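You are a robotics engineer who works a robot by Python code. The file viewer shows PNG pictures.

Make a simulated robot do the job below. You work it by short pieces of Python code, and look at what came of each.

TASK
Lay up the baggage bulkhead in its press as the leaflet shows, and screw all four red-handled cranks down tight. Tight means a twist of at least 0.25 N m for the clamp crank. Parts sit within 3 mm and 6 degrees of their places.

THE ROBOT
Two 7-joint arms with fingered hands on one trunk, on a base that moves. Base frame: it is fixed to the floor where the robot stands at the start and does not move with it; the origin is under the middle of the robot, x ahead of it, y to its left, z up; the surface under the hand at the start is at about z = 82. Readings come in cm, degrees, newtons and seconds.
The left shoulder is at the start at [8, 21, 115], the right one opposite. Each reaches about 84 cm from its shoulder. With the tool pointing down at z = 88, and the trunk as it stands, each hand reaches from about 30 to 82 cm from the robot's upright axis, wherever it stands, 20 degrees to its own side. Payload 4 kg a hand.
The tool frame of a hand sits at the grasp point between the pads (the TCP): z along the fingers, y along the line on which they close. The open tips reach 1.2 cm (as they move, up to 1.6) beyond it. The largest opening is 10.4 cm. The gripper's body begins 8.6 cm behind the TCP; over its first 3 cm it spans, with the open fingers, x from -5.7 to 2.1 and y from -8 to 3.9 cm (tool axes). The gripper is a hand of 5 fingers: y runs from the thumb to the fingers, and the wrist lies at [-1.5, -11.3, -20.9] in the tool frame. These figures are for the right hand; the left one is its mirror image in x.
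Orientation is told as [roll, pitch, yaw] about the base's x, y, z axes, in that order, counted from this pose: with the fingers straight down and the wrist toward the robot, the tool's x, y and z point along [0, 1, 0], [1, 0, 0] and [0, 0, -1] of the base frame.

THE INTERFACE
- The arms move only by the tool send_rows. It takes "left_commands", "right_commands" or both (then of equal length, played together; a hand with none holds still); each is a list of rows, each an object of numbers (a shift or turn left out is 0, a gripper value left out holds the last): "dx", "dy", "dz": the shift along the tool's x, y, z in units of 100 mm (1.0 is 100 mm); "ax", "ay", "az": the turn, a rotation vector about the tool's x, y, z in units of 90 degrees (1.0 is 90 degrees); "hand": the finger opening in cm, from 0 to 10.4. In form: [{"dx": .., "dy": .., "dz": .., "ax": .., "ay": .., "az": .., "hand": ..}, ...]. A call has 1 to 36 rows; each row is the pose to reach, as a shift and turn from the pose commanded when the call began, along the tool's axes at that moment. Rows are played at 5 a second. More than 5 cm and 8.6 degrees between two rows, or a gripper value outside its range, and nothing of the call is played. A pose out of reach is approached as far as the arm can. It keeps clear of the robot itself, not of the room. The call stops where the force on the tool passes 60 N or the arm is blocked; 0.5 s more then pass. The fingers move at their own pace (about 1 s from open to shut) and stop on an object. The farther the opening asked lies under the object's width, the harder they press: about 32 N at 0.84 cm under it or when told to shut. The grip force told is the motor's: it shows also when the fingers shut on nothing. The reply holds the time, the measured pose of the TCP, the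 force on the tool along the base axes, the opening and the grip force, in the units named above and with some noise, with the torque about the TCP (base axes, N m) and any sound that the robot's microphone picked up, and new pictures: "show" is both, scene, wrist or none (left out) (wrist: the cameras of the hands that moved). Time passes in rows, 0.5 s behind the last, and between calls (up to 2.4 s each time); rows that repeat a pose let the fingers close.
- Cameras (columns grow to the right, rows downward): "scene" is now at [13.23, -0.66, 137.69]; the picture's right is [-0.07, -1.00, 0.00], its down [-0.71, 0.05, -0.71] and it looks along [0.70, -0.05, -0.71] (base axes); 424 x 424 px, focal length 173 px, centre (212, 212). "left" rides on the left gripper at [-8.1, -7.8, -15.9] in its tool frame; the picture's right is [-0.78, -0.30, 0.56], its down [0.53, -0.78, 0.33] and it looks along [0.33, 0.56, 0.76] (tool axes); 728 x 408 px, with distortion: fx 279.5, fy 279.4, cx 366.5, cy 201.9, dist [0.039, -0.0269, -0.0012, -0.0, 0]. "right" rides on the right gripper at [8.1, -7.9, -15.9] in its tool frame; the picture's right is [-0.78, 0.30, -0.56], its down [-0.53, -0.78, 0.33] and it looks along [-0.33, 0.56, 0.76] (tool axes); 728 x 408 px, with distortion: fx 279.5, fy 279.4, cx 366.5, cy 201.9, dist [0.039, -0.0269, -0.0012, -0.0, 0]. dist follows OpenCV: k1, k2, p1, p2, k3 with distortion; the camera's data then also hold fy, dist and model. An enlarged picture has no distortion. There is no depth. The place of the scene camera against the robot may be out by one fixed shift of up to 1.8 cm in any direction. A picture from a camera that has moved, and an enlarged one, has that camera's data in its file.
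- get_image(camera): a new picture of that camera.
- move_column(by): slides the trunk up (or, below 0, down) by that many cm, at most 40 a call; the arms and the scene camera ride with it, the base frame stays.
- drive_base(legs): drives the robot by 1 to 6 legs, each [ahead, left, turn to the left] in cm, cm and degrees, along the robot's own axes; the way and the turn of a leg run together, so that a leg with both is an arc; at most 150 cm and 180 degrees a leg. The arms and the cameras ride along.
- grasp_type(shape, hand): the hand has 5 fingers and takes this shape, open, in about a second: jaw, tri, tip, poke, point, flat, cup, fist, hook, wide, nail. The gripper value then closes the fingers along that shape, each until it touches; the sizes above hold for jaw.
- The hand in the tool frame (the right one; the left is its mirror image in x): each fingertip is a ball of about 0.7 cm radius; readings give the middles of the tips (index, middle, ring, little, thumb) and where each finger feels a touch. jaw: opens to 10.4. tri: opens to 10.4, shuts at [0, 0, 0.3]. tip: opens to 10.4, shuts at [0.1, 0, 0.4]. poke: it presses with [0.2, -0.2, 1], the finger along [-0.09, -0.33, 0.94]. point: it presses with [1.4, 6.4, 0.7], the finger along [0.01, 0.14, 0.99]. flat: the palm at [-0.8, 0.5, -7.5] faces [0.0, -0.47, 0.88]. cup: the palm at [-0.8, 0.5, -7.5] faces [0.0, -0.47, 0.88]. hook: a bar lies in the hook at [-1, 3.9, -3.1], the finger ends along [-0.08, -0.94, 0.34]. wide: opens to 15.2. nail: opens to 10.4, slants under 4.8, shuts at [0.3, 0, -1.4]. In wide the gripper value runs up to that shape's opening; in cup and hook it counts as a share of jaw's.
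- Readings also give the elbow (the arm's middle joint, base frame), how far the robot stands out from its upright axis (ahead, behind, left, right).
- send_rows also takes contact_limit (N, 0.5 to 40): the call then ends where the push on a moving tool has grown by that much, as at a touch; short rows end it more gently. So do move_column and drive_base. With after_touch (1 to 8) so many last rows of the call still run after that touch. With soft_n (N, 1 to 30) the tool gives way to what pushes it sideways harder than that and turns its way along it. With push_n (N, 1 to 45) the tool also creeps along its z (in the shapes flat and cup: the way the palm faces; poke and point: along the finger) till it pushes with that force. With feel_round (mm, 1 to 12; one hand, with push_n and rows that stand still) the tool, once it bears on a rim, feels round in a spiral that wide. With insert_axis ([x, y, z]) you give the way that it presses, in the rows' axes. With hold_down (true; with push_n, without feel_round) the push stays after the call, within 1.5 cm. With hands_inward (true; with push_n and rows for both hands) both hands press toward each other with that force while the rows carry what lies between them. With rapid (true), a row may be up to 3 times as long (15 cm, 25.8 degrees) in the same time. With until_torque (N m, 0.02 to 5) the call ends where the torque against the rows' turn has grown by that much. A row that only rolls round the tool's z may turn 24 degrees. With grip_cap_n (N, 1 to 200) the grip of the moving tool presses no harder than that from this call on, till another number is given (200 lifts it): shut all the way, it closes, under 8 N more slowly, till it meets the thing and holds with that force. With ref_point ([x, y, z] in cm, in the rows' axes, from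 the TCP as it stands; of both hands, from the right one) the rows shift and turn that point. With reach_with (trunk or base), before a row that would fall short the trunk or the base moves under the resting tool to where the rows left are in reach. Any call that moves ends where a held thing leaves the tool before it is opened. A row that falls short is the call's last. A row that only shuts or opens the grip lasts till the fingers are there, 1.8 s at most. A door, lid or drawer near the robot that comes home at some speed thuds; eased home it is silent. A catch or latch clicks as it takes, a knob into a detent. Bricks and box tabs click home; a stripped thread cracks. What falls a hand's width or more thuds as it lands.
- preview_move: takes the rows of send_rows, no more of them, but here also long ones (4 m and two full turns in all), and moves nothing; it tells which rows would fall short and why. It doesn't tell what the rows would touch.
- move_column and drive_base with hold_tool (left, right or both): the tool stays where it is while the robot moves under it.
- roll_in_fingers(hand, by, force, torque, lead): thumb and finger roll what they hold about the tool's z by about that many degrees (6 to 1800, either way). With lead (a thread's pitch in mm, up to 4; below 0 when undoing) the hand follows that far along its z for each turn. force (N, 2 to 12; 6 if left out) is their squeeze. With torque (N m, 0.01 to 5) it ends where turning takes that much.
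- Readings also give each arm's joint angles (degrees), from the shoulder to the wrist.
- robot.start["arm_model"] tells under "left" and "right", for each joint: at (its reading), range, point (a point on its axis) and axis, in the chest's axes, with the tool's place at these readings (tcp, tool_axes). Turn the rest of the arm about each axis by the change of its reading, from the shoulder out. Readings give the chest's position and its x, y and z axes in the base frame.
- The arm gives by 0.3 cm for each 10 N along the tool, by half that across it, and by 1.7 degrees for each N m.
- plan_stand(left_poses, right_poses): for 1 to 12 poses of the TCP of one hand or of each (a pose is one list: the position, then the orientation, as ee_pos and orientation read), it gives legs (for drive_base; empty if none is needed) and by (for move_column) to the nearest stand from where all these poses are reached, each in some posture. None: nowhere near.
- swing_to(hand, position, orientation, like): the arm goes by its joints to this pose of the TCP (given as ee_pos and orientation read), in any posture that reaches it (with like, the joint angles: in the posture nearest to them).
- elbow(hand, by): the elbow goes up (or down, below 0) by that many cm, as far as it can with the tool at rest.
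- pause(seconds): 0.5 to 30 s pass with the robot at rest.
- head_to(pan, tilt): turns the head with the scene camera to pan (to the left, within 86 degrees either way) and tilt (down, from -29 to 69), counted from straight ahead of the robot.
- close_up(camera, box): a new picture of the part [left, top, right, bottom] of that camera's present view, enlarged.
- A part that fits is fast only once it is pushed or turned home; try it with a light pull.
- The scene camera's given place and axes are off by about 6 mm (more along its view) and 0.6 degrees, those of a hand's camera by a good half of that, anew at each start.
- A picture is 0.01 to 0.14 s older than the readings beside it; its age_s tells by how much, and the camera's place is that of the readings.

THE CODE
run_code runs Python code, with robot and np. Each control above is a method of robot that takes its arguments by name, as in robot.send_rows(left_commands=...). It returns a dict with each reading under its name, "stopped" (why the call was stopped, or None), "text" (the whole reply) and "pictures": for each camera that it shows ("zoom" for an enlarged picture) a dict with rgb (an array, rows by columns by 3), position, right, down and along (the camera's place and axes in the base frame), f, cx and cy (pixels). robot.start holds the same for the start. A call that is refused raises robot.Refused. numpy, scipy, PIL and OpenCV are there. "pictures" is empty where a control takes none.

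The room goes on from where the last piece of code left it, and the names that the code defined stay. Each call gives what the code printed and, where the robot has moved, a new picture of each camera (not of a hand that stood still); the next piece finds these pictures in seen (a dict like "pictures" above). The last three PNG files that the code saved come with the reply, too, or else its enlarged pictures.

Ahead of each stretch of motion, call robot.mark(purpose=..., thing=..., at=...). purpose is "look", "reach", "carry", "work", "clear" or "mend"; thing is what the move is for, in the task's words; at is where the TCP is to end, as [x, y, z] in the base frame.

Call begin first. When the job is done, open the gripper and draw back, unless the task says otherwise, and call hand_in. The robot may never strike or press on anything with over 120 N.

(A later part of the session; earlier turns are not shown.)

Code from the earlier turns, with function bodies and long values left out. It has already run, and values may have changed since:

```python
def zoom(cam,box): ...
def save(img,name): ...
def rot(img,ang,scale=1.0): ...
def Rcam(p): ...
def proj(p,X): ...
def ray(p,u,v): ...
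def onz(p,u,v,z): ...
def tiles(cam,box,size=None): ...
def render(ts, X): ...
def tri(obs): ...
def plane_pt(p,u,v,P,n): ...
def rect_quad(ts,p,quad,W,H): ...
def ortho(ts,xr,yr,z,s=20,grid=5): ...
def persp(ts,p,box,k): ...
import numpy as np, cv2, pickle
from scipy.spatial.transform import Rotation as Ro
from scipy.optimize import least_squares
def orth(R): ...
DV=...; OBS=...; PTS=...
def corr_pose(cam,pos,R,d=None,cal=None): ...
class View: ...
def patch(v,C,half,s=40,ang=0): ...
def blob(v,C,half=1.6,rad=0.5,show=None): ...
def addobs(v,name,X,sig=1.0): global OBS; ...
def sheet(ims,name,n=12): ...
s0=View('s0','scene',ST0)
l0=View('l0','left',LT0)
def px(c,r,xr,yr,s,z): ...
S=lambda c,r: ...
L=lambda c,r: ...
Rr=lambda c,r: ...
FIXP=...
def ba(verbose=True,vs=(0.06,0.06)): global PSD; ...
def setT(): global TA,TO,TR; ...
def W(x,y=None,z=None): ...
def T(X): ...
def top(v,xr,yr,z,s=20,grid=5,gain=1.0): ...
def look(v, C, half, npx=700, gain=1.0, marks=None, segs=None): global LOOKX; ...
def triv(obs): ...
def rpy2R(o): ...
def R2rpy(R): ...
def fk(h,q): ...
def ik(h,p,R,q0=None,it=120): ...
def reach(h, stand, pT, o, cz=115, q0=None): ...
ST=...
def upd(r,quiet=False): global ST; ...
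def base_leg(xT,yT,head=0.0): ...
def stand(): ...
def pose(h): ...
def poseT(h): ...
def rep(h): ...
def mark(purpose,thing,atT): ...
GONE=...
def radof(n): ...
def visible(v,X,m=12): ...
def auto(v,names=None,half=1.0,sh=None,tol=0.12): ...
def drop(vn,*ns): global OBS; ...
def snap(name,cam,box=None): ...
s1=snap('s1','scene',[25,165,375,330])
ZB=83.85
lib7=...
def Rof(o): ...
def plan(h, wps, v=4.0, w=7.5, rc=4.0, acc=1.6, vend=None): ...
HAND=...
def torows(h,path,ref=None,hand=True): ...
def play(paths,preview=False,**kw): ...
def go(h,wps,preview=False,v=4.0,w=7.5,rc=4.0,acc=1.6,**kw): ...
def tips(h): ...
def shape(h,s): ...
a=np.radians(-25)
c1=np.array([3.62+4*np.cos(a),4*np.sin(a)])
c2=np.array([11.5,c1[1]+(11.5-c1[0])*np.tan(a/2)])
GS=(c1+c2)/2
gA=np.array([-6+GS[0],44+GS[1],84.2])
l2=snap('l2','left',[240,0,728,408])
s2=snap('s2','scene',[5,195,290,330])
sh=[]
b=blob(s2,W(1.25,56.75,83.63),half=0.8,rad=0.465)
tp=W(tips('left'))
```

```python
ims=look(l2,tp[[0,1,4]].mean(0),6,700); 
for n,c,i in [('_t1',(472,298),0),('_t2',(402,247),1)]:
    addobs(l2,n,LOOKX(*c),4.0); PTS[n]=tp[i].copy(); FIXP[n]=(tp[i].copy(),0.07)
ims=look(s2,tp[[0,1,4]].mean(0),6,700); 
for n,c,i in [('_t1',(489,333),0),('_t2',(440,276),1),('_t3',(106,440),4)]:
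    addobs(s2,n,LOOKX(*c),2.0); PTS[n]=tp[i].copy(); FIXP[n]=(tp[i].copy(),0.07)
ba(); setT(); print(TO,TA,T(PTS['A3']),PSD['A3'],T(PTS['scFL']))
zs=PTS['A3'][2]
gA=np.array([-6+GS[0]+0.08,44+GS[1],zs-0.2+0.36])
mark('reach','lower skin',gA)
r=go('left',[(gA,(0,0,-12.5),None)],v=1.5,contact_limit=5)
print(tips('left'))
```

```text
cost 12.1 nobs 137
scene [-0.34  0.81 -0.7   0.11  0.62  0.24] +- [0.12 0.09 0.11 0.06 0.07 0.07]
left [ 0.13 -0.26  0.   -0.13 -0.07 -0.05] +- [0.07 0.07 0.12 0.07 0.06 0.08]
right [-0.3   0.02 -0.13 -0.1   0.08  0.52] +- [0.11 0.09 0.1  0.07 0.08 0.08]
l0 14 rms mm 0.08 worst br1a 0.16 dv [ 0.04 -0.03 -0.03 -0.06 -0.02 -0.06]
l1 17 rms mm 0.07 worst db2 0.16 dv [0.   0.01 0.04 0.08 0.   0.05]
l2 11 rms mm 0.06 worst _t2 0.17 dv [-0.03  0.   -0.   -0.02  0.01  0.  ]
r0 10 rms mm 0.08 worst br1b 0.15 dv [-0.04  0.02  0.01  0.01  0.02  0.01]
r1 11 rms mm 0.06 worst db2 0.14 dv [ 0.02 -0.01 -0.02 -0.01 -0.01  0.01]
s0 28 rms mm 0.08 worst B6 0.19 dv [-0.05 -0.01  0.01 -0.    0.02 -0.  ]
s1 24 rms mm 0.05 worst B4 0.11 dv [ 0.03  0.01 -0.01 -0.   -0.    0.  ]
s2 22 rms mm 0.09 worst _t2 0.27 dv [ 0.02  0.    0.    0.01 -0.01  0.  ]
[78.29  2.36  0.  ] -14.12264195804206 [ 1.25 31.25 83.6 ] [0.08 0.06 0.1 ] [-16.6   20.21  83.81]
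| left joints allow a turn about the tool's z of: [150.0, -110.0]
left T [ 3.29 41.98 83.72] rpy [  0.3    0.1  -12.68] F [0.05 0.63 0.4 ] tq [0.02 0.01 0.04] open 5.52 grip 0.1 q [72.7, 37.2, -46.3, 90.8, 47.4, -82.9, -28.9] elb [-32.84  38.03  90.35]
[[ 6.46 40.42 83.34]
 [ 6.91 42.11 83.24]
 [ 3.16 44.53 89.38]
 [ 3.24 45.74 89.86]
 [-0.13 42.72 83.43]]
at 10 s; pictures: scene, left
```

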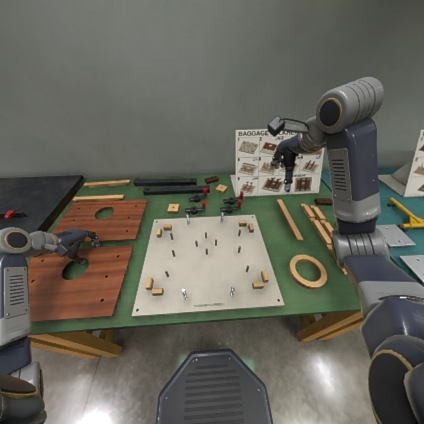

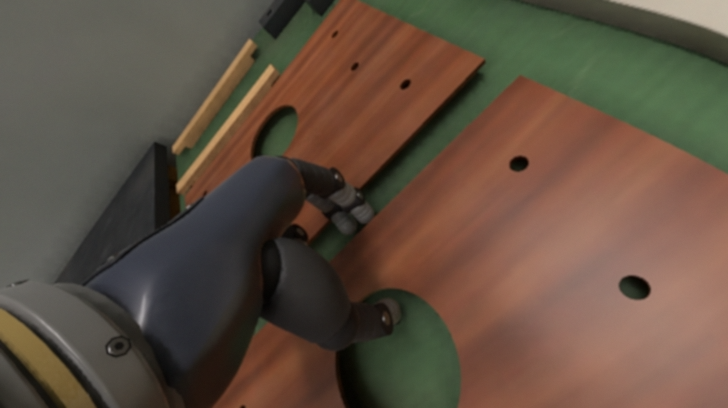

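```python
lib8=r'''
def grip(h,g,n=1,**kw):
    r=upd(robot.send_rows(**{h+'_commands':[dict(hand=float(g))]*n},**kw)); HAND[h]=g
    extra=[l for l in r['text'].split('\n') if not any(l.startswith(s) for s in ('time','left_','right_','trunk travel','robot x','stands out','chest ','head pan'))]
    print('|',' / '.join(extra)); rep(h); print(ST[h+'_fingertips'],{k:v for k,v in r.items() if 'touch' in k})
    return r
'''
open('lib8.py','w').write(lib8); exec(lib8)
r=grip('left',0,n=2,grip_cap_n=28)
print(r['text']); print(tips('left'))
l3=snap('l3','left',[280,60,728,408])
sh=[]
for n in ['A2','A3','B1','B2']:
    b=blob(l3,PTS[n],half=1.2,rad=0.465,show=sh); print(n,T(b[0]),b[1])
tp=W(tips('left'))
save(look(l3,tp[[0,1,4]].mean(0),6,800,marks=tp[[0,1,4]],gain=1.5),'b.png')
```

```text
| left joints allow a turn about the tool's z of: [150.0, -110.0]
left T [ 3.29 41.98 83.73] rpy [  0.3    0.   -12.58] F [-1.04 -0.37  0.4 ] tq [ 0.    0.   -0.02] open 3.5 grip 18.9 q [72.7, 37.2, -46.3, 90.8, 47.4, -82.9, -28.9] elb [-32.84  38.03  90.35]
[[-0.96, 2.67, 0.43], [0.96, 2.38, 0.39], [2.57, -0.72, -6.33], [3.64, -0.78, -6.77], [0.0, -2.4, 0.22]] {'left_touch': [[-0.94, 2.35, 0.41], [0.87, 1.92, 0.39], None, None, [-0.11, -1.94, 0.29]]}
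time: 11.6
left_ee_pos: [91.72, 42.27, 83.73]
left_orientation: [0.3, 0.0, -26.7]
left_force: [-1.1, -0.1, 0.4]
left_mean force: [-0.15, 0.11, 0.06]
left_wrist_torque: [0.0, 0.0, -0.02]
left_opening: 3.5
left_gripper_force: 18.9
left_shape: tri
left_fingertips: [[-0.96, 2.67, 0.43], [0.96, 2.38, 0.39], [2.57, -0.72, -6.33], [3.64, -0.78, -6.77], [0.0, -2.4, 0.22]]
left_touch: [[-0.94, 2.35, 0.41], [0.87, 1.92, 0.39], -, -, [-0.11, -1.94, 0.29]]
left_joint angles: [72.7, 37.2, -46.3, 90.8, 47.4, -82.9, -28.9]
left_elbow: [55.72, 47.26, 90.35]
right_ee_pos: [82.09, -21.96, 108.68]
right_orientation: [0.0, 0.1, -14.3]
right_force: [-0.9, 0.3, 0.6]
right_mean force: [-0.04, -0.08, 0.04]
right_wrist_torque: [0.0, 0.0, 0.0]
right_opening: 10.33
right_gripper_force: 0.1
right_shape: jaw
right_fingertips: [[0.57, 5.84, 0.32], [-1.14, 5.99, 0.38], [-2.79, 5.92, 0.06], [-4.3, 5.65, -1.83], [0.06, -5.9, 0.24]]
right_joint angles: [27.5, 70.8, -28.2, 93.9, 35.1, -115.5, 20.5]
right_elbow: [57.62, -28.0, 103.32]
left joints allow a turn about the tool's z of: [150.0, -110.0]
trunk travel left (down, up): [-52.5, 31.5]
robot x, y, heading: [34.86, 13.73, -14.3]
stands out: [62.2, 27.0, 50.5, 41.6]
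chest position: [35.32, 13.55, 115.06]
chest axes: [[0.9685, -0.249, -0.0025], [0.249, 0.9685, -0.0005], [0.0026, -0.0001, 1.0]]
head pan, tilt: [-3.9, 44.9]
[[ 5.69 40.46 83.29]
 [ 5.82 42.4  83.35]
 [ 3.14 44.61 90.07]
 [ 3.31 45.67 90.52]
 [ 0.95 42.5  83.51]]
A2 [-6.24 32.53 83.61] 0.988182167053022
A3 [ 1.03 31.11 83.6 ] 0.9865702693775892
B1 [12.83 31.23 83.6 ] 0.9860323845928302
B2 [20.16 32.58 83.6 ] 0.9806373100827661
at 12 s; pictures: scene, left, b.png
```

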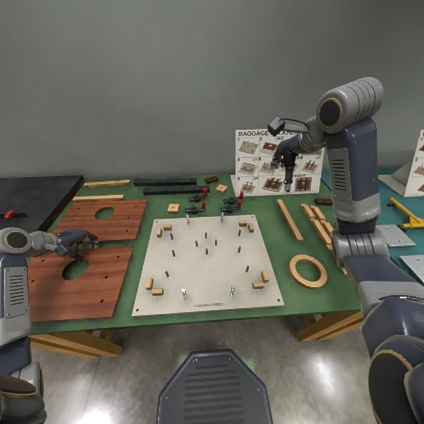

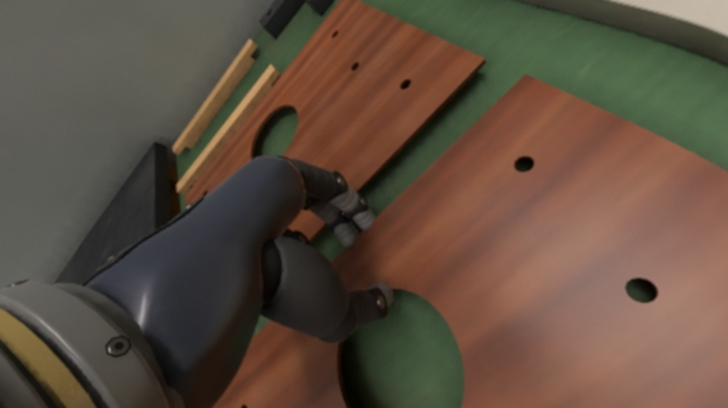

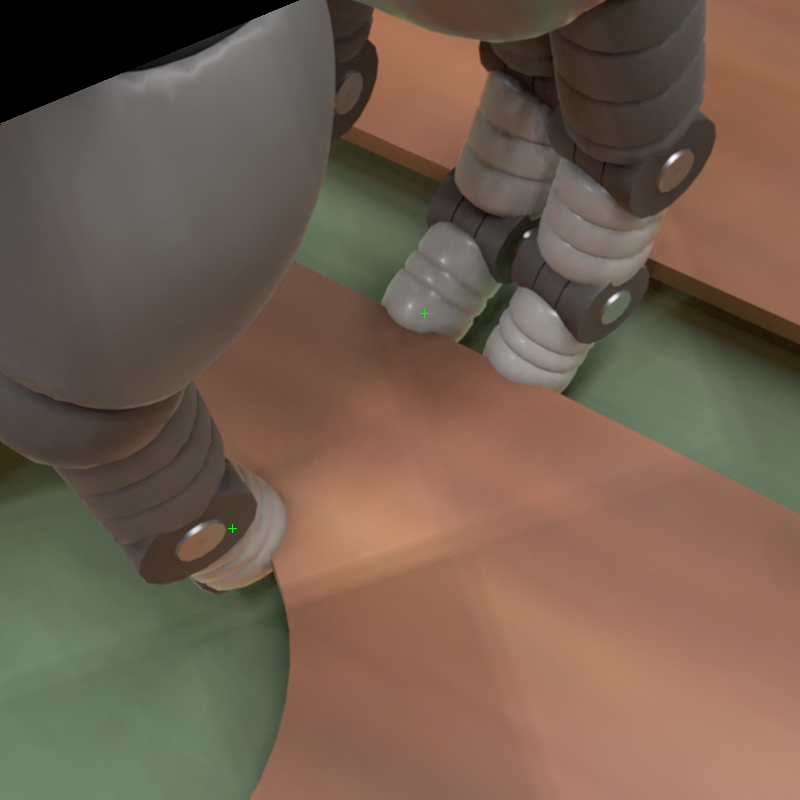

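```python
mark('carry','lower skin',(9.4,-2.2,84.6))
p,R=poseT('left')
r=go('left',[(p+[0,0,3],None,None)],v=1.0,acc=0.6)
lib9=r'''
SKIN={'1':(-7.25,-12.75),'2':(0,-11.4),'3':(7.25,-12.75),'4':(-7.25,12.75),'5':(0,11.4),'6':(7.25,12.75)}
def fitrigid(obs,p0,R0_,prior=None):
    # obs: list of (view, n, local point); pose in T frame
    def f(x):
        R=Ro.from_rotvec(np.radians(x[3:])).as_matrix()@R0_; out=[]
        for v,n,q in obs:
            X=W(p0+x[:3]+R@np.array(q,float)); out.append((v.n(X)-n)*np.linalg.norm(X-v.pose()[0])/0.01)
        out.append(x/np.array([2,2,2,8,8,8.] if prior is None else prior)); return np.concatenate(out)
    r=least_squares(f,np.zeros(6),loss='soft_l1',f_scale=2)
    x=r.x; return p0+x[:3],Ro.from_rotvec(np.radians(x[3:])).as_matrix()@R0_,np.round(f(x)[:-6].reshape(-1,2)*0.1,2)
def holes(views,model,p,R,rad=0.48,half=1.2,sh=None,tol=0.12):
    obs=[]
    for v in views:
        for k,q in model.items():
            q=np.array(list(q)+[0]*(3-len(q)),float); X=W(p+R@q)
            if not visible(v,X): continue
            s=[]
            try: b=blob(v,X,half=half,rad=rad,show=s)
            except Exception: b=None
            if b is None: continue
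            ok=abs(b[1]-2*rad)<=tol
            if sh is not None and s:
                cv2.putText(s[0],v.name+' '+k+('' if ok else ' X'),(2,11),0,0.4,(0,255,255),1); sh.append(s[0])
            if ok: obs.append((v,v.n(b[0]),q))
    return obs
def eul(R): return Ro.from_matrix(R).as_euler('xyz',degrees=True)
def Rz(a): return Ro.from_euler('z',a,degrees=True).as_matrix()
'''
open('lib9.py','w').write(lib9); exec(lib9)
s4=snap('s4','scene',[5,215,150,330]); l4=snap('l4','left',[250,60,728,408])
sh=[]; p0=np.array([-6.25,43.9,86.6])
ob=holes([s4,l4],SKIN,p0,np.eye(3),sh=sh,half=1.6); sheet(sh,'a.png')
ps_,Rs_,e=fitrigid(ob,p0,np.eye(3)); print(ps_,eul(Rs_),e)
save(look(s4,W(p0),22,900),'b.png')
```

```text
| left joints allow a turn about the tool's z of: [150.0, -100.0]
left T [ 3.43 41.8  86.65] rpy [  0.2    0.1  -12.58] F [ 0.48  0.12 -1.4 ] tq [-0.01 -0.16  0.02] open 3.29 grip 27.0 q [72.1, 41.3, -45.7, 92.5, 49.8, -86.2, -25.3] elb [-32.12  39.45  91.48]
[-6.04 44.02 86.19] [-0.67 -2.66 -1.39] [[-0.06  0.05]
 [-0.05  0.17]
 [-0.03  0.14]
 [-0.03  0.05]
 [ 0.02 -0.01]
 [-0.08 -1.  ]
 [-0.   -0.4 ]]
at 13 s; pictures: scene, left, a.png, b.png
```

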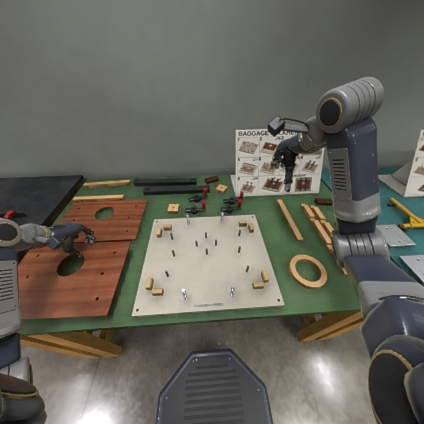

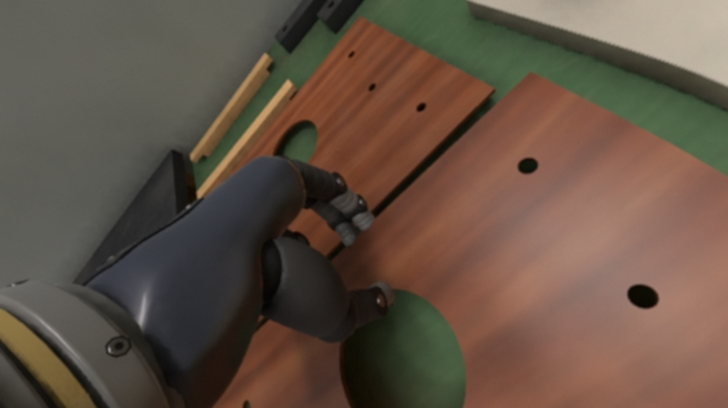

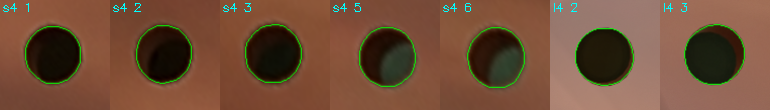

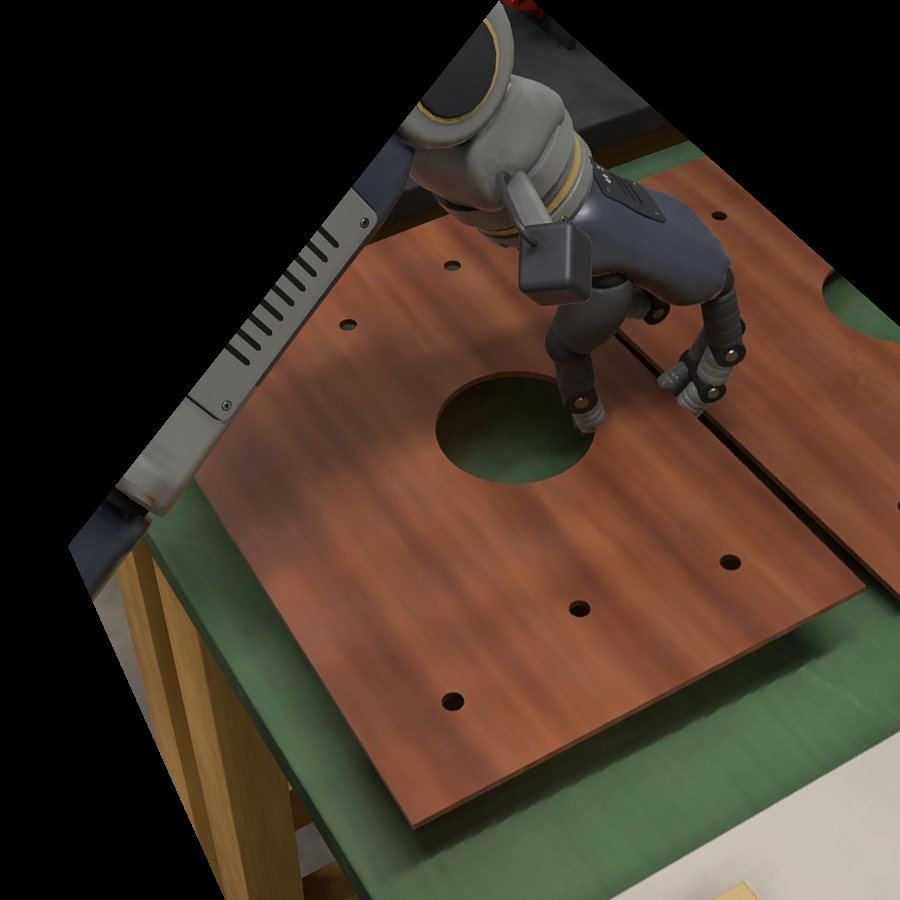

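```python
print(ST['left_fingertips'],ST.get('left_touch')); tp=tips('left'); print((tp-ps_)@Rs_)
tp=W(tp)
save(np.hstack([look(l4,tp[[0,1,4]].mean(0),5,700,marks=tp[[0,1,4]],gain=1.5),look(s4,tp[[0,1,4]].mean(0),5,700,marks=tp[[0,1,4]],gain=1.5)]),'b.png')
print([t['age_s'] for t in l4.raw][:5],[t['age_s'] for t in s4.raw][:3])
```

```text
[[-0.79, 2.63, 0.43], [0.81, 2.23, 0.38], [2.47, -0.35, -6.46], [3.73, -0.43, -7.07], [0.0, -2.4, 0.22]] [[-0.93, 2.14, 0.5], [0.66, 1.84, 0.29], None, None, [-0.03, -2.03, 0.32]]
[[11.93 -3.27 -0.56]
 [11.85 -1.62 -0.48]
 [ 9.97  0.4   6.48]
 [10.16  1.64  7.11]
 [ 7.16 -1.52 -0.1 ]]
[0.038, 0.038, 0.038, 0.038, 0.038] [0.031, 0.031, 0.031]
at 13 s; pictures: b.png
```

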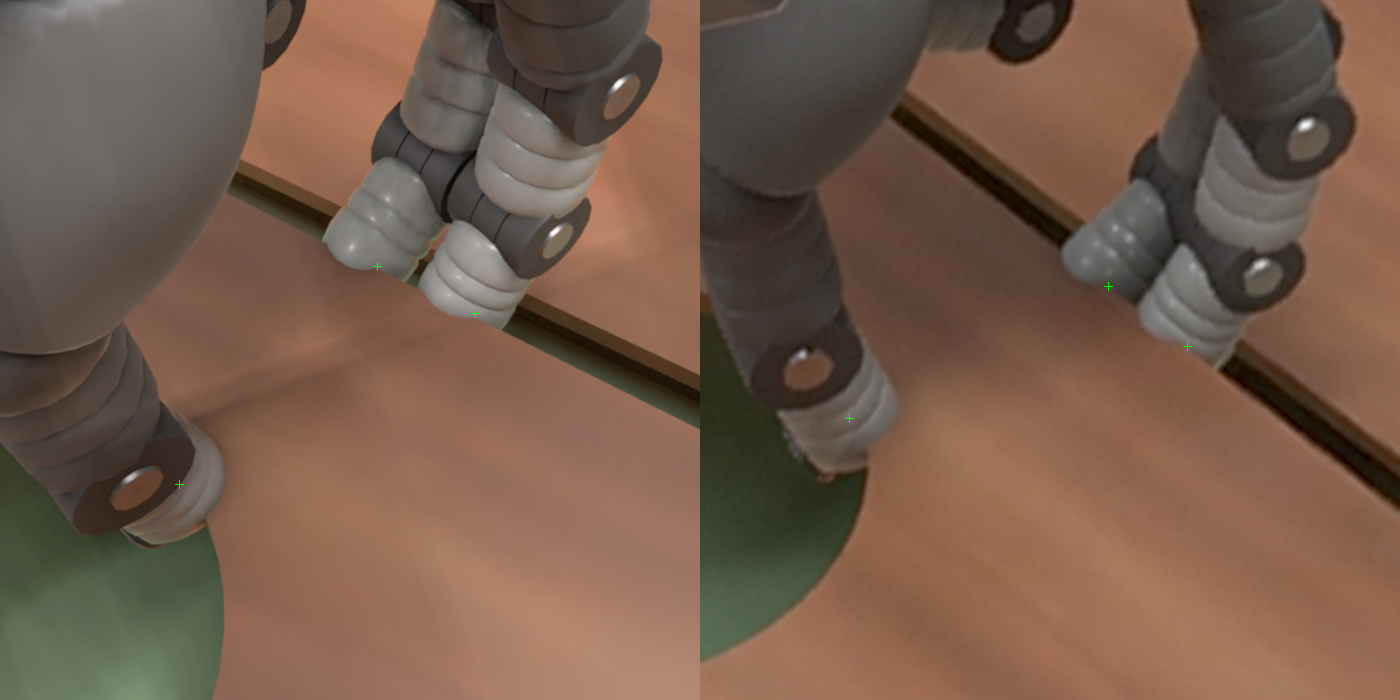

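```python
lib10=r'''
if 'HELD' not in globals(): HELD={}
def hold(h,po,Ro_):
    p,R=poseT(h); HELD[h]=(R.T@(po-p),R.T@Ro_)
def handfor(h,po,Ro_=None):
    if Ro_ is None: Ro_=np.eye(3)
    t,Q=HELD[h]; R=Ro_@Q.T; return np.array(po,float)-R@t,R
def heldpose(h):
    p,R=poseT(h); t,Q=HELD[h]; return p+R@t,R@Q
def wp(h,po,Ro_=None,g=None):
    p,R=handfor(h,po,Ro_); return (p,R,g)
SCR=['scFL','scBL','scFR','scBR']
def locate(v,names=None,verbose=True):
    # correct one view's pose from fixed points only
    auto(v,names or SCR,half=0.9) if verbose is not None else None
    obs=[o for o in OBS if o[0]==v.name and o[1] in (names or SCR)]
    def f(d):
        p,R=corr_pose(v.cam,v.pos0,v.R0,d); out=[d/0.07]
        for o in obs:
            c=R@(PTS[o[1]]-p); out.append((c[:2]/c[2]-o[2])*c[2]/0.01)
        return np.concatenate(out)
    r=least_squares(f,np.zeros(6),loss='soft_l1',f_scale=2); DV[v.name]=r.x
    if verbose: print(v.name,'located',r.x,'res mm',np.round(f(r.x)[6:]*0.1,2))
'''
open('lib10.py','w').write(lib10); exec(lib10)
GONE|={'A%d'%i for i in range(1,7)}
ZB=PTS['scFL'][2]; print(ZB)
hold('left',ps_,Rs_)
w_=[wp('left',(-4,43,93.5)),wp('left',(0,1,93.5)),wp('left',(0,0,ZB+3.3+1.5+0.4))]
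go('left',w_,preview=True)
mark('carry','lower skin',w_[-1][0])
r=go('left',w_,v=3.0,acc=0.7,rc=5)
```

```text
83.81476824613497
17 rows: every row is in reach
left fingertips at the last pose, as now bent (base frame): [[89.2, -3.6, 88.5], [89.6, -2.0, 88.7], [88.1, 0.5, 95.6], [88.6, 1.6, 96.2], [85.0, -0.8, 88.9]]
| left joints allow a turn about the tool's z of: [130.0, -110.0]
left T [ 9.63 -1.94 89.03] rpy [  0.6    2.9  -11.38] F [0.68 0.17 0.4 ] tq [ 0.28  0.07 -0.12] open 1.42 grip 27.3 q [7.3, 56.9, -58.6, 85.4, 25.4, -89.4, 43.9] elb [-12.36  26.09  97.57]
at 19 s; pictures: scene, left
```

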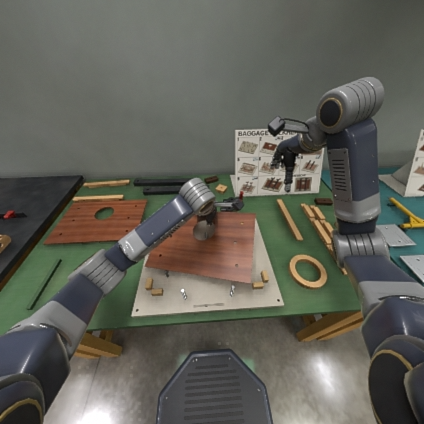

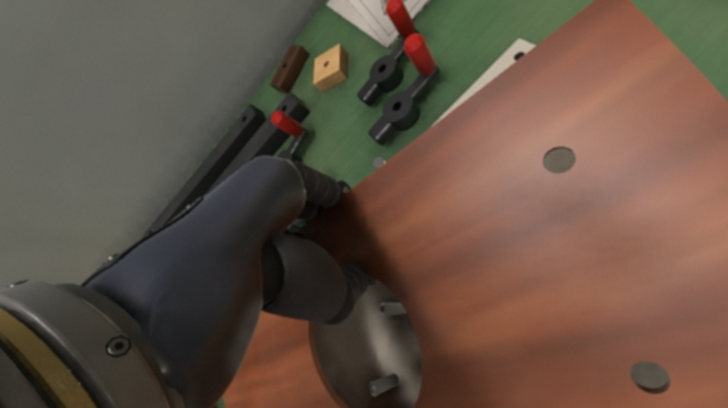

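```python
print(r['text'])
s5=snap('s5','scene',[120,170,300,325]); l5=snap('l5','left',[200,0,728,408])
save(look(s5,W(0,0,88),(25,20),1200,gain=1.3),'a.png')
tp=W(tips('left')); print(tips('left'))
save(look(l5,tp[[0,1,4]].mean(0),9,800,marks=tp[[0,1,4]],gain=1.8),'b.png')
```

```text
time: 18.7
left_ee_pos: [87.15, -1.87, 89.03]
left_orientation: [0.6, 2.9, -25.5]
left_force: [0.7, 0.0, 0.4]
left_wrist_torque: [0.29, 0.0, -0.12]
left_opening: 1.42
left_gripper_force: 27.3
left_shape: tri
left_fingertips: [[-0.79, 1.09, 0.09], [1.02, 0.19, -0.18], [2.48, -0.42, -6.58], [3.73, -0.43, -7.07], [-0.08, -0.13, -0.26]]
left_touch: [[-1.12, 2.74, -3.44], [1.02, 3.05, -3.12], [2.69, 1.75, -2.93], -, [-0.33, -1.09, -2.57]]
left_joint angles: [7.3, 56.9, -58.6, 85.4, 25.4, -89.4, 43.9]
left_elbow: [72.67, 30.68, 97.57]
right_ee_pos: [82.09, -22.31, 108.59]
right_orientation: [0.1, 0.1, -14.3]
right_force: [0.4, 0.0, -0.3]
right_wrist_torque: [0.01, 0.01, 0.01]
right_opening: 10.33
right_gripper_force: 0.1
right_shape: jaw
right_fingertips: [[0.57, 5.84, 0.32], [-1.14, 5.99, 0.38], [-2.79, 5.92, 0.06], [-4.3, 5.65, -1.83], [0.06, -5.9, 0.24]]
right_joint angles: [27.5, 70.8, -28.2, 94.1, 35.1, -115.5, 20.5]
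right_elbow: [57.62, -28.0, 103.32]
left joints allow a turn about the tool's z of: [130.0, -110.0]
trunk travel left (down, up): [-52.5, 31.5]
robot x, y, heading: [34.87, 13.73, -14.3]
stands out: [62.2, 27.0, 32.6, 41.7]
chest position: [35.2, 13.34, 115.01]
chest axes: [[0.9685, -0.249, -0.0032], [0.249, 0.9685, 0.0006], [0.0029, -0.0014, 1.0]]
head pan, tilt: [-3.9, 44.9]
[[10.53 -2.93 88.88]
 [10.02 -0.98 89.21]
 [10.02  0.44 95.65]
 [10.28  1.66 96.15]
 [ 9.5  -2.   89.3 ]]
at 19 s; pictures: a.png, b.png
```

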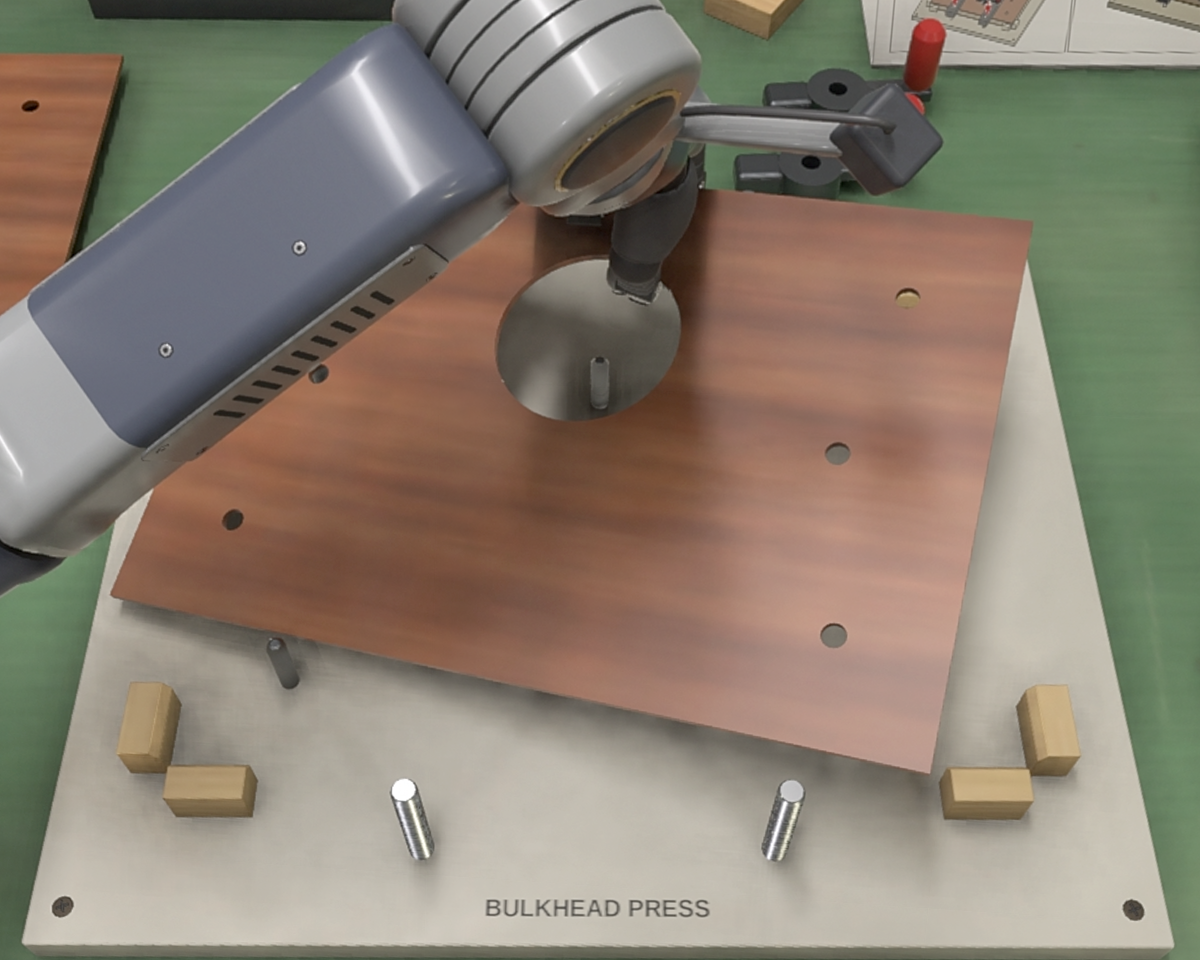

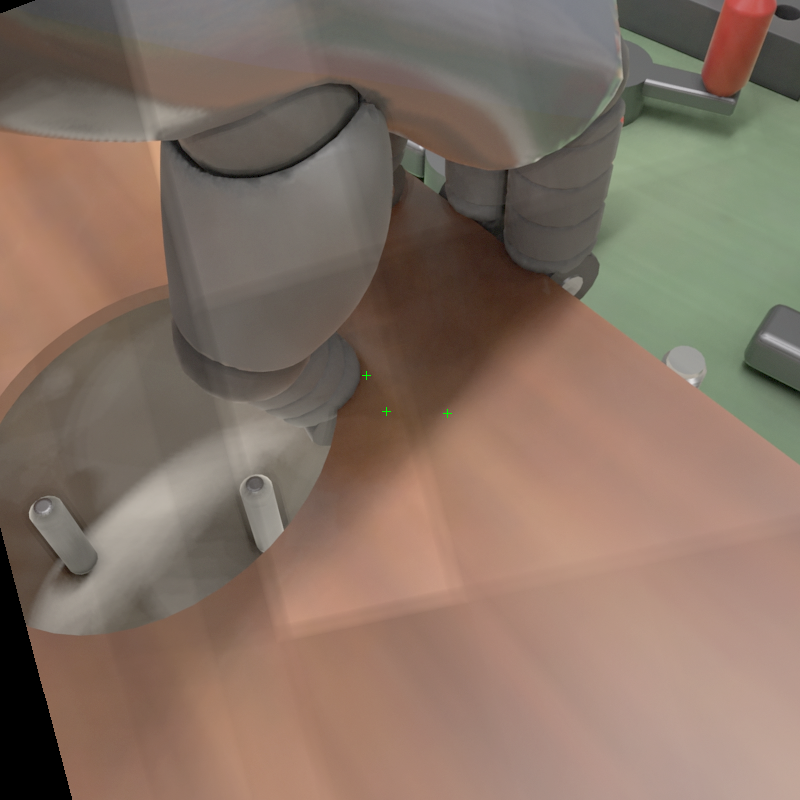

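```python
locate(s5); 
look(s5,W(0,0,88),(25,20),1200)
ob=[]
for q,c in [((-7.25,-12.75,0),(833,635)),((0,-11.4,0),(837,453)),((7.25,-12.75,0),(907,297)),((-7.25,12.75,0),(232,519)),((0,11.4,0),(318,374)),((-11.5,-17,0),(930,773)),((11.5,-17,0),(1033,221)),((-11.5,17,0),(110,595))]:
    ob.append((s5,s5.n(LOOKX(*c)),q))
p5,R5,e=fitrigid(ob,np.array([0,0,90.]),np.eye(3),prior=[20,20,20,90,90,90]); print(p5,eul(R5),e.ravel())
for q in [(-11.5,17,-.4),(11.5,17,-.4),(11.5,-17,-.4),(-11.5,-17,-.4),(0,11.4,-.4),(-7.25,12.75,-.4),(7.25,12.75,-.4)]: print(q,p5+R5@np.array(q))
PINS=[(7.25,12.75),(0,11.4),(-7.25,12.75),(7.25,-12.75),(0,-11.4),(-7.25,-12.75),(0.1,0),(7.14,0),(3.62,3.52),(3.62,-3.52)]
for x,y in PINS: print((x,y),(np.array([x,y,ZB+3.3])-p5)@R5)
p,R=poseT('left')
print((tips('left')-p5)@R5)
print([((p+R@np.array(t))-p5)@R5 for t in ST['left_touch'] if t is not None])
```

```text
s5 scFL(0.01,0.03) scFR(0.01,0.02)
s5 located [ 0.01  0.01  0.    0.   -0.02  0.  ] res mm [ 0. -0. -0.  0.]
[ 1.93  1.53 90.19] [ -9.74 -11.28 -15.37] [ 0.08 -0.03  0.06  0.01  0.11  0.23  0.21  0.27  0.12 -0.17 -0.23  0.01 -0.15 -0.24 -0.55 -0.01]
(-11.5, 17, -0.4) [-3.91 20.44 84.73]
(11.5, 17, -0.4) [17.84 14.46 89.23]
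(11.5, -17, -0.4) [  7.87 -17.55  94.87]
(-11.5, -17, -0.4) [-13.88 -11.57  90.38]
(0, 11.4, -0.4) [ 5.32 12.18 87.91]
(-7.25, 12.75, -0.4) [-1.14 15.33 86.27]
(7.25, 12.75, -0.4) [12.58 11.56 89.11]
(7.25, 12.75) [ 1.52 12.64 -1.32]
(0, 11.4) [-4.99  9.24 -0.59]
(-7.25, 12.75) [-12.2    8.39   0.72]
(7.25, -12.75) [  8.14 -11.37  -6.78]
(0, -11.4) [  0.94 -12.23  -5.47]
(-7.25, -12.75) [ -5.57 -15.62  -4.74]
(0.1, 0) [-1.93 -1.46 -3.04]
(7.14, 0) [ 4.73  0.6  -4.04]
(3.62, 3.52) [ 0.48  2.88 -2.79]
(3.62, -3.52) [ 2.31 -3.75 -4.29]
[[ 9.04 -1.46 -3.44]
 [ 8.12  0.17 -2.63]
 [ 9.    0.44  3.9 ]
 [ 9.03  1.58  4.61]
 [ 7.9  -0.95 -2.69]]
[array([11.53, -2.2 , -0.51]), array([11.61, -0.02, -0.48]), array([10.19,  1.51, -0.04]), array([ 7.56, -1.7 , -0.31])]
at 19 s; pictures: none, as the robot has not moved
```

```python
hold('left',p5,R5)
p,R=poseT('left')
def Ry(a): return Ro.from_euler('y',a,degrees=True).as_matrix()
def Rx(a): return Ro.from_euler('x',a,degrees=True).as_matrix()
R1=Rz(-15.4)@Ry(-7)@Rx(-3)@R5.T@R
w_=[(p+[0,0,3.0],R1,None),wp('left',(0,0,ZB+7.2),Ry(-4))]
print(w_[-1][0],R2rpy(w_[-1][1]))
go('left',w_,preview=True)
mark('mend','lower skin',w_[-1][0])
r=go('left',w_,v=1.0,w=2.5,acc=0.5,rc=2)
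print(ST['left_fingertips'],ST['left_touch'])
def skinpose(name,h,cams,half=1.3,box=None,show=True):
    vs=[]
    for c in cams:
        v=snap(c[0]+name,c,{'scene':[120,170,300,325],'left':[230,0,728,408],'right':[0,0,500,408]}[c]); locate(v); vs.append(v)
    p0,R0_=heldpose(h); sh=[]
    ob=holes(vs,SKIN,p0,R0_,sh=sh,half=half,rad=0.49); 
    if sh: sheet(sh,'a.png')
    p,R,e=fitrigid(ob,p0,R0_); print('skin',p,eul(R),e.ravel())
    return p,R,vs
s6=snap('s6','scene',[120,170,300,325]); locate(s6)
p0,R0_=heldpose('left')
save(look(s6,W(0,0,88),(25,20),1200,marks=[W(p0+R0_@np.array([*q,0])) for q in SKIN.values()]),'b.png')
```

```text
[ 8.14 -0.82 88.63] [10.93  9.27  6.39]
7 rows: every row is in reach
left fingertips at the last pose, as now bent (base frame): [[86.9, -1.2, 88.2], [86.4, 0.6, 89.0], [86.8, 0.8, 95.6], [87.0, 1.9, 96.3], [85.9, -0.5, 88.8]]
| left joints allow a turn about the tool's z of: [130.0, -80.0]
left T [ 8.88 -1.41 89.43] rpy [11.8   9.    5.82] F [ 19.74 -15.76  10.6 ] tq [ 1.11  0.47 -0.49] open 1.36 grip 27.6 q [-3.8, 63.8, -57.9, 74.1, 22.3, -106.2, 55.2] elb [-10.16  20.95 100.62]
[[-0.92, 1.01, 0.12], [0.91, 0.49, -0.14], [2.52, -0.58, -6.67], [3.73, -0.43, -7.07], [-0.36, 0.12, -0.33]] [[-0.99, 2.61, -4.29], [0.92, 3.24, -3.89], [2.53, 1.86, -3.02], None, [-0.42, -0.82, -2.48]]
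s6 scFL(0.01,0.04) scFR(0.01,0.03)
s6 located [ 0.01  0.01  0.01  0.   -0.01  0.01] res mm [ 0.  0. -0. -0.]
at 21 s; pictures: scene, left, b.png
```

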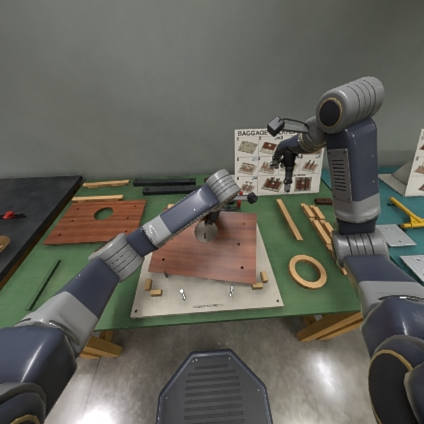

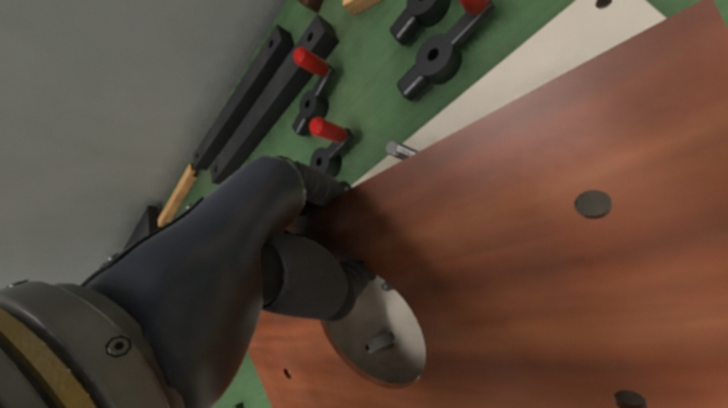

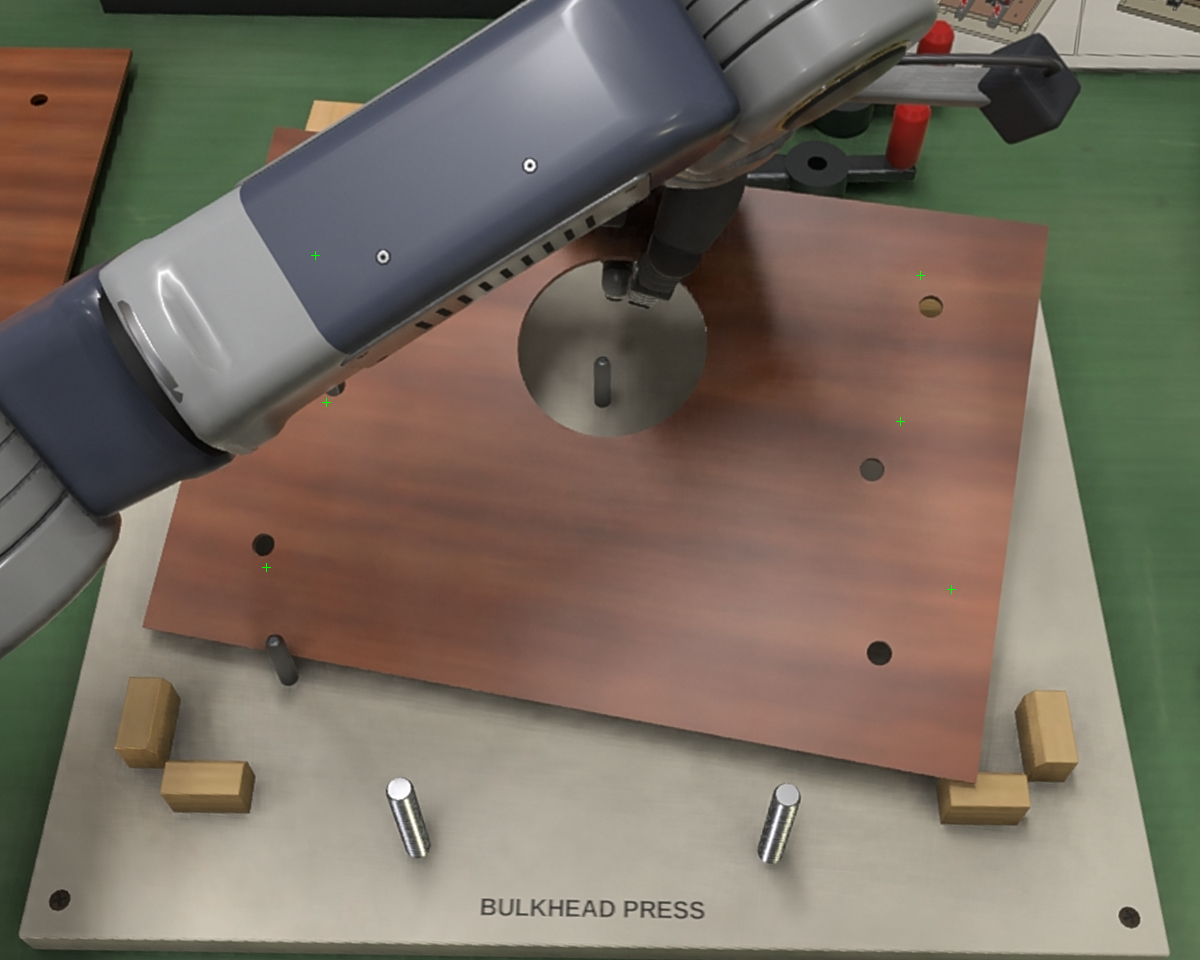

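```python
look(s6,W(0,0,88),(25,20),1200)
ob=[]
for q,c in [((-7.25,-12.75,0),(879,653)),((0,-11.4,0),(872,469)),((7.25,-12.75,0),(930,306)),((-7.25,12.75,0),(263,544)),((-11.5,-17,0),(976,782)),((11.5,-17,0),(1048,226)),((-11.5,17,0),(143,625)),((11.5,17,0),(275,128))]:
    ob.append((s6,s6.n(LOOKX(*c)),q))
p6,R6,e=fitrigid(ob,p5,R5,prior=[20,20,20,90,90,90]); print(p6,eul(R6),e.ravel())
for q in [(-11.5,17,-.4),(11.5,17,-.4),(11.5,-17,-.4),(-11.5,-17,-.4)]: print(q,p6+R6@np.array(q))
for x,y in PINS: print((x,y),(np.array([x,y,ZB+3.3])-p6)@R6)
p,R=poseT('left')
print((tips('left')-p6)@R6)
print([((p+R@np.array(t))-p6)@R6 for t in ST['left_touch'] if t is not None])
print('skin in hand',eul(R.T@R6@HELD['left'][1].T))
l6=snap('l6','left',[200,0,728,408]); tp=W(tips('left'))
save(look(l6,tp[[0,1,4]].mean(0),9,800,marks=tp[[0,1,4]],gain=1.8),'b.png')
save(look(s6,W(-7,12,86),7,800,gain=1.5),'a.png')
print(ST['chest position'],ST['chest axes'],ST['robot x, y, heading'])
```

```text
[ 1.7   0.21 89.46] [ -2.55 -19.26 -10.67] [ 0.01 -0.47 -0.19 -0.02  0.08  0.19  0.31  0.04 -0.03  0.11 -0.11 -0.14 -0.31  0.64  0.65 -0.29]
(-11.5, 17, -0.4) [-5.45 18.82 84.57]
(11.5, 17, -0.4) [15.88 14.8  92.16]
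(11.5, -17, -0.4) [  9.1  -18.49  93.59]
(-11.5, -17, -0.4) [-12.23 -14.47  86.  ]
(7.25, 12.75) [ 2.18 13.49 -2.65]
(0, 11.4) [-4.31 10.72 -0.5 ]
(-7.25, 12.75) [-11.27  10.6    1.93]
(7.25, -12.75) [  6.64 -11.48  -5.32]
(0, -11.4) [ -0.32 -11.6   -2.89]
(-7.25, -12.75) [ -6.81 -14.37  -0.74]
(0.1, 0) [-2.22 -0.42 -1.73]
(7.14, 0) [ 4.31  0.98 -3.95]
(3.62, 3.52) [ 0.43  3.73 -2.47]
(3.62, -3.52) [ 1.66 -3.17 -3.21]
[[ 7.88 -0.68 -3.3 ]
 [ 7.27  0.83 -2.28]
 [ 9.45  0.77  4.17]
 [ 9.58  1.87  4.82]
 [ 7.27 -0.51 -2.35]]
[array([11.5 , -1.1 , -0.35]), array([11.51,  0.95, -0.37]), array([9.63, 2.21, 0.03]), array([ 7.59, -1.25, -0.15])]
skin in hand [-16.45  -3.37   8.82]
[35.53, 13.07, 115.03] [[0.9684, -0.2492, -0.0053], [0.2492, 0.9684, 0.0035], [0.0042, -0.0047, 1.0]] [34.88, 13.72, -14.3]
at 21 s; pictures: b.png, a.png
```

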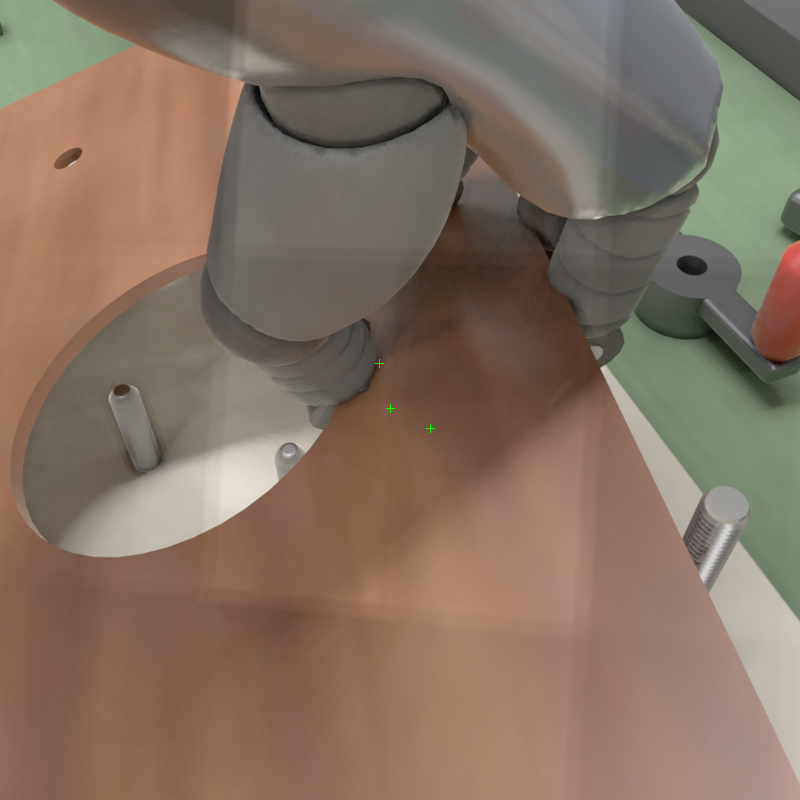

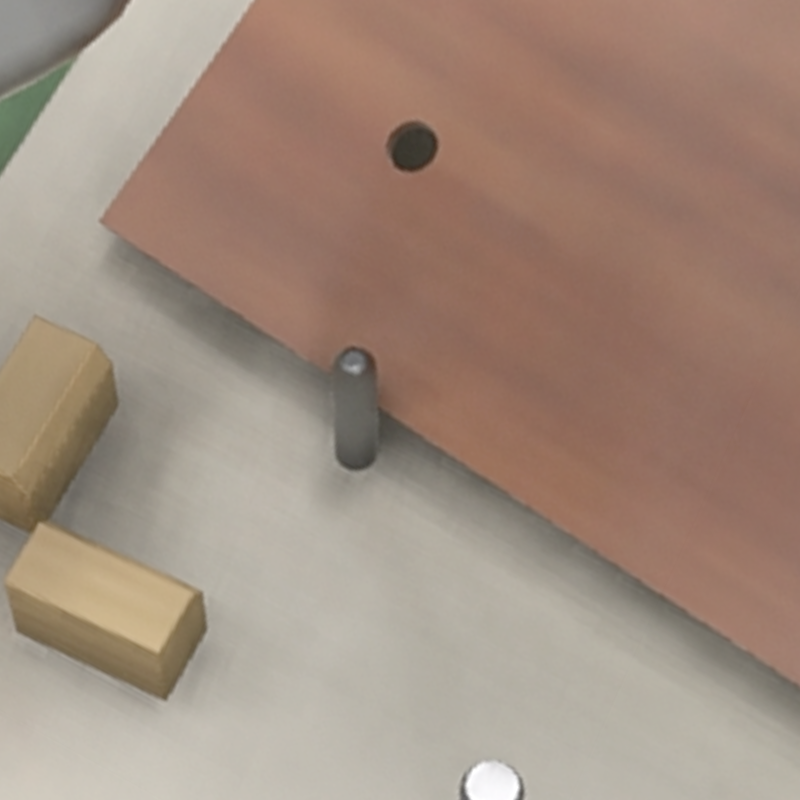

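```python
cmd=(w_[-1][0]+[0.15,0,0],w_[-1][1])
p,R=poseT('left')
path=plan('left',[(p+[1.2,-0.4,0.8],(11.8,9,-2),None),(p+[1.2,-0.4,8.0],(11.8,10,-4),None)],v=1.0,w=3,acc=0.5,rc=1)
rows=torows('left',path,ref=cmd,hand=False)
print(robot.preview_move(left_commands=rows)['text'])
mark('mend','lower skin',path[-1][0])
r=upd(robot.send_rows(left_commands=rows)); rep('left'); print(ST['left_fingertips'],ST['left_touch'])
s7=snap('s7','scene',[110,160,310,325]); locate(s7)
save(look(s7,W(0,0,90),(25,20),1200),'b.png')
```

```text
every row is in reach
left fingertips at the last pose, as now bent (base frame): [[88.1, -2.8, 97.0], [88.3, -1.0, 97.6], [88.5, -0.9, 104.5], [89.0, 0.2, 105.1], [87.5, -2.1, 97.7]]
left T [10.04 -1.67 97.52] rpy [11.3  10.1  -3.78] F [-0.68  0.24 -1.5 ] tq [0.12 0.04 0.03] open 0.64 grip 28.1 q [-4.4, 73.9, -53.4, 72.0, 30.0, -108.8, 43.5] elb [ -8.26  20.46 105.48]
[[-0.72, 0.8, 0.2], [0.92, 0.12, -0.06], [2.49, -0.51, -6.61], [3.73, -0.43, -7.07], [-0.21, 0.07, -0.25]] [[-0.74, 2.19, -5.06], [0.91, 2.83, -4.49], [2.5, 2.08, -3.13], None, [-0.27, -0.68, -2.4]]
s7 scFL(0.01,0.04) scFR(0.01,0.03)
s7 located [ 0.02  0.    0.    0.   -0.02  0.01] res mm [0. 0. 0. 0.]
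at 24 s; pictures: scene, left, b.png
```

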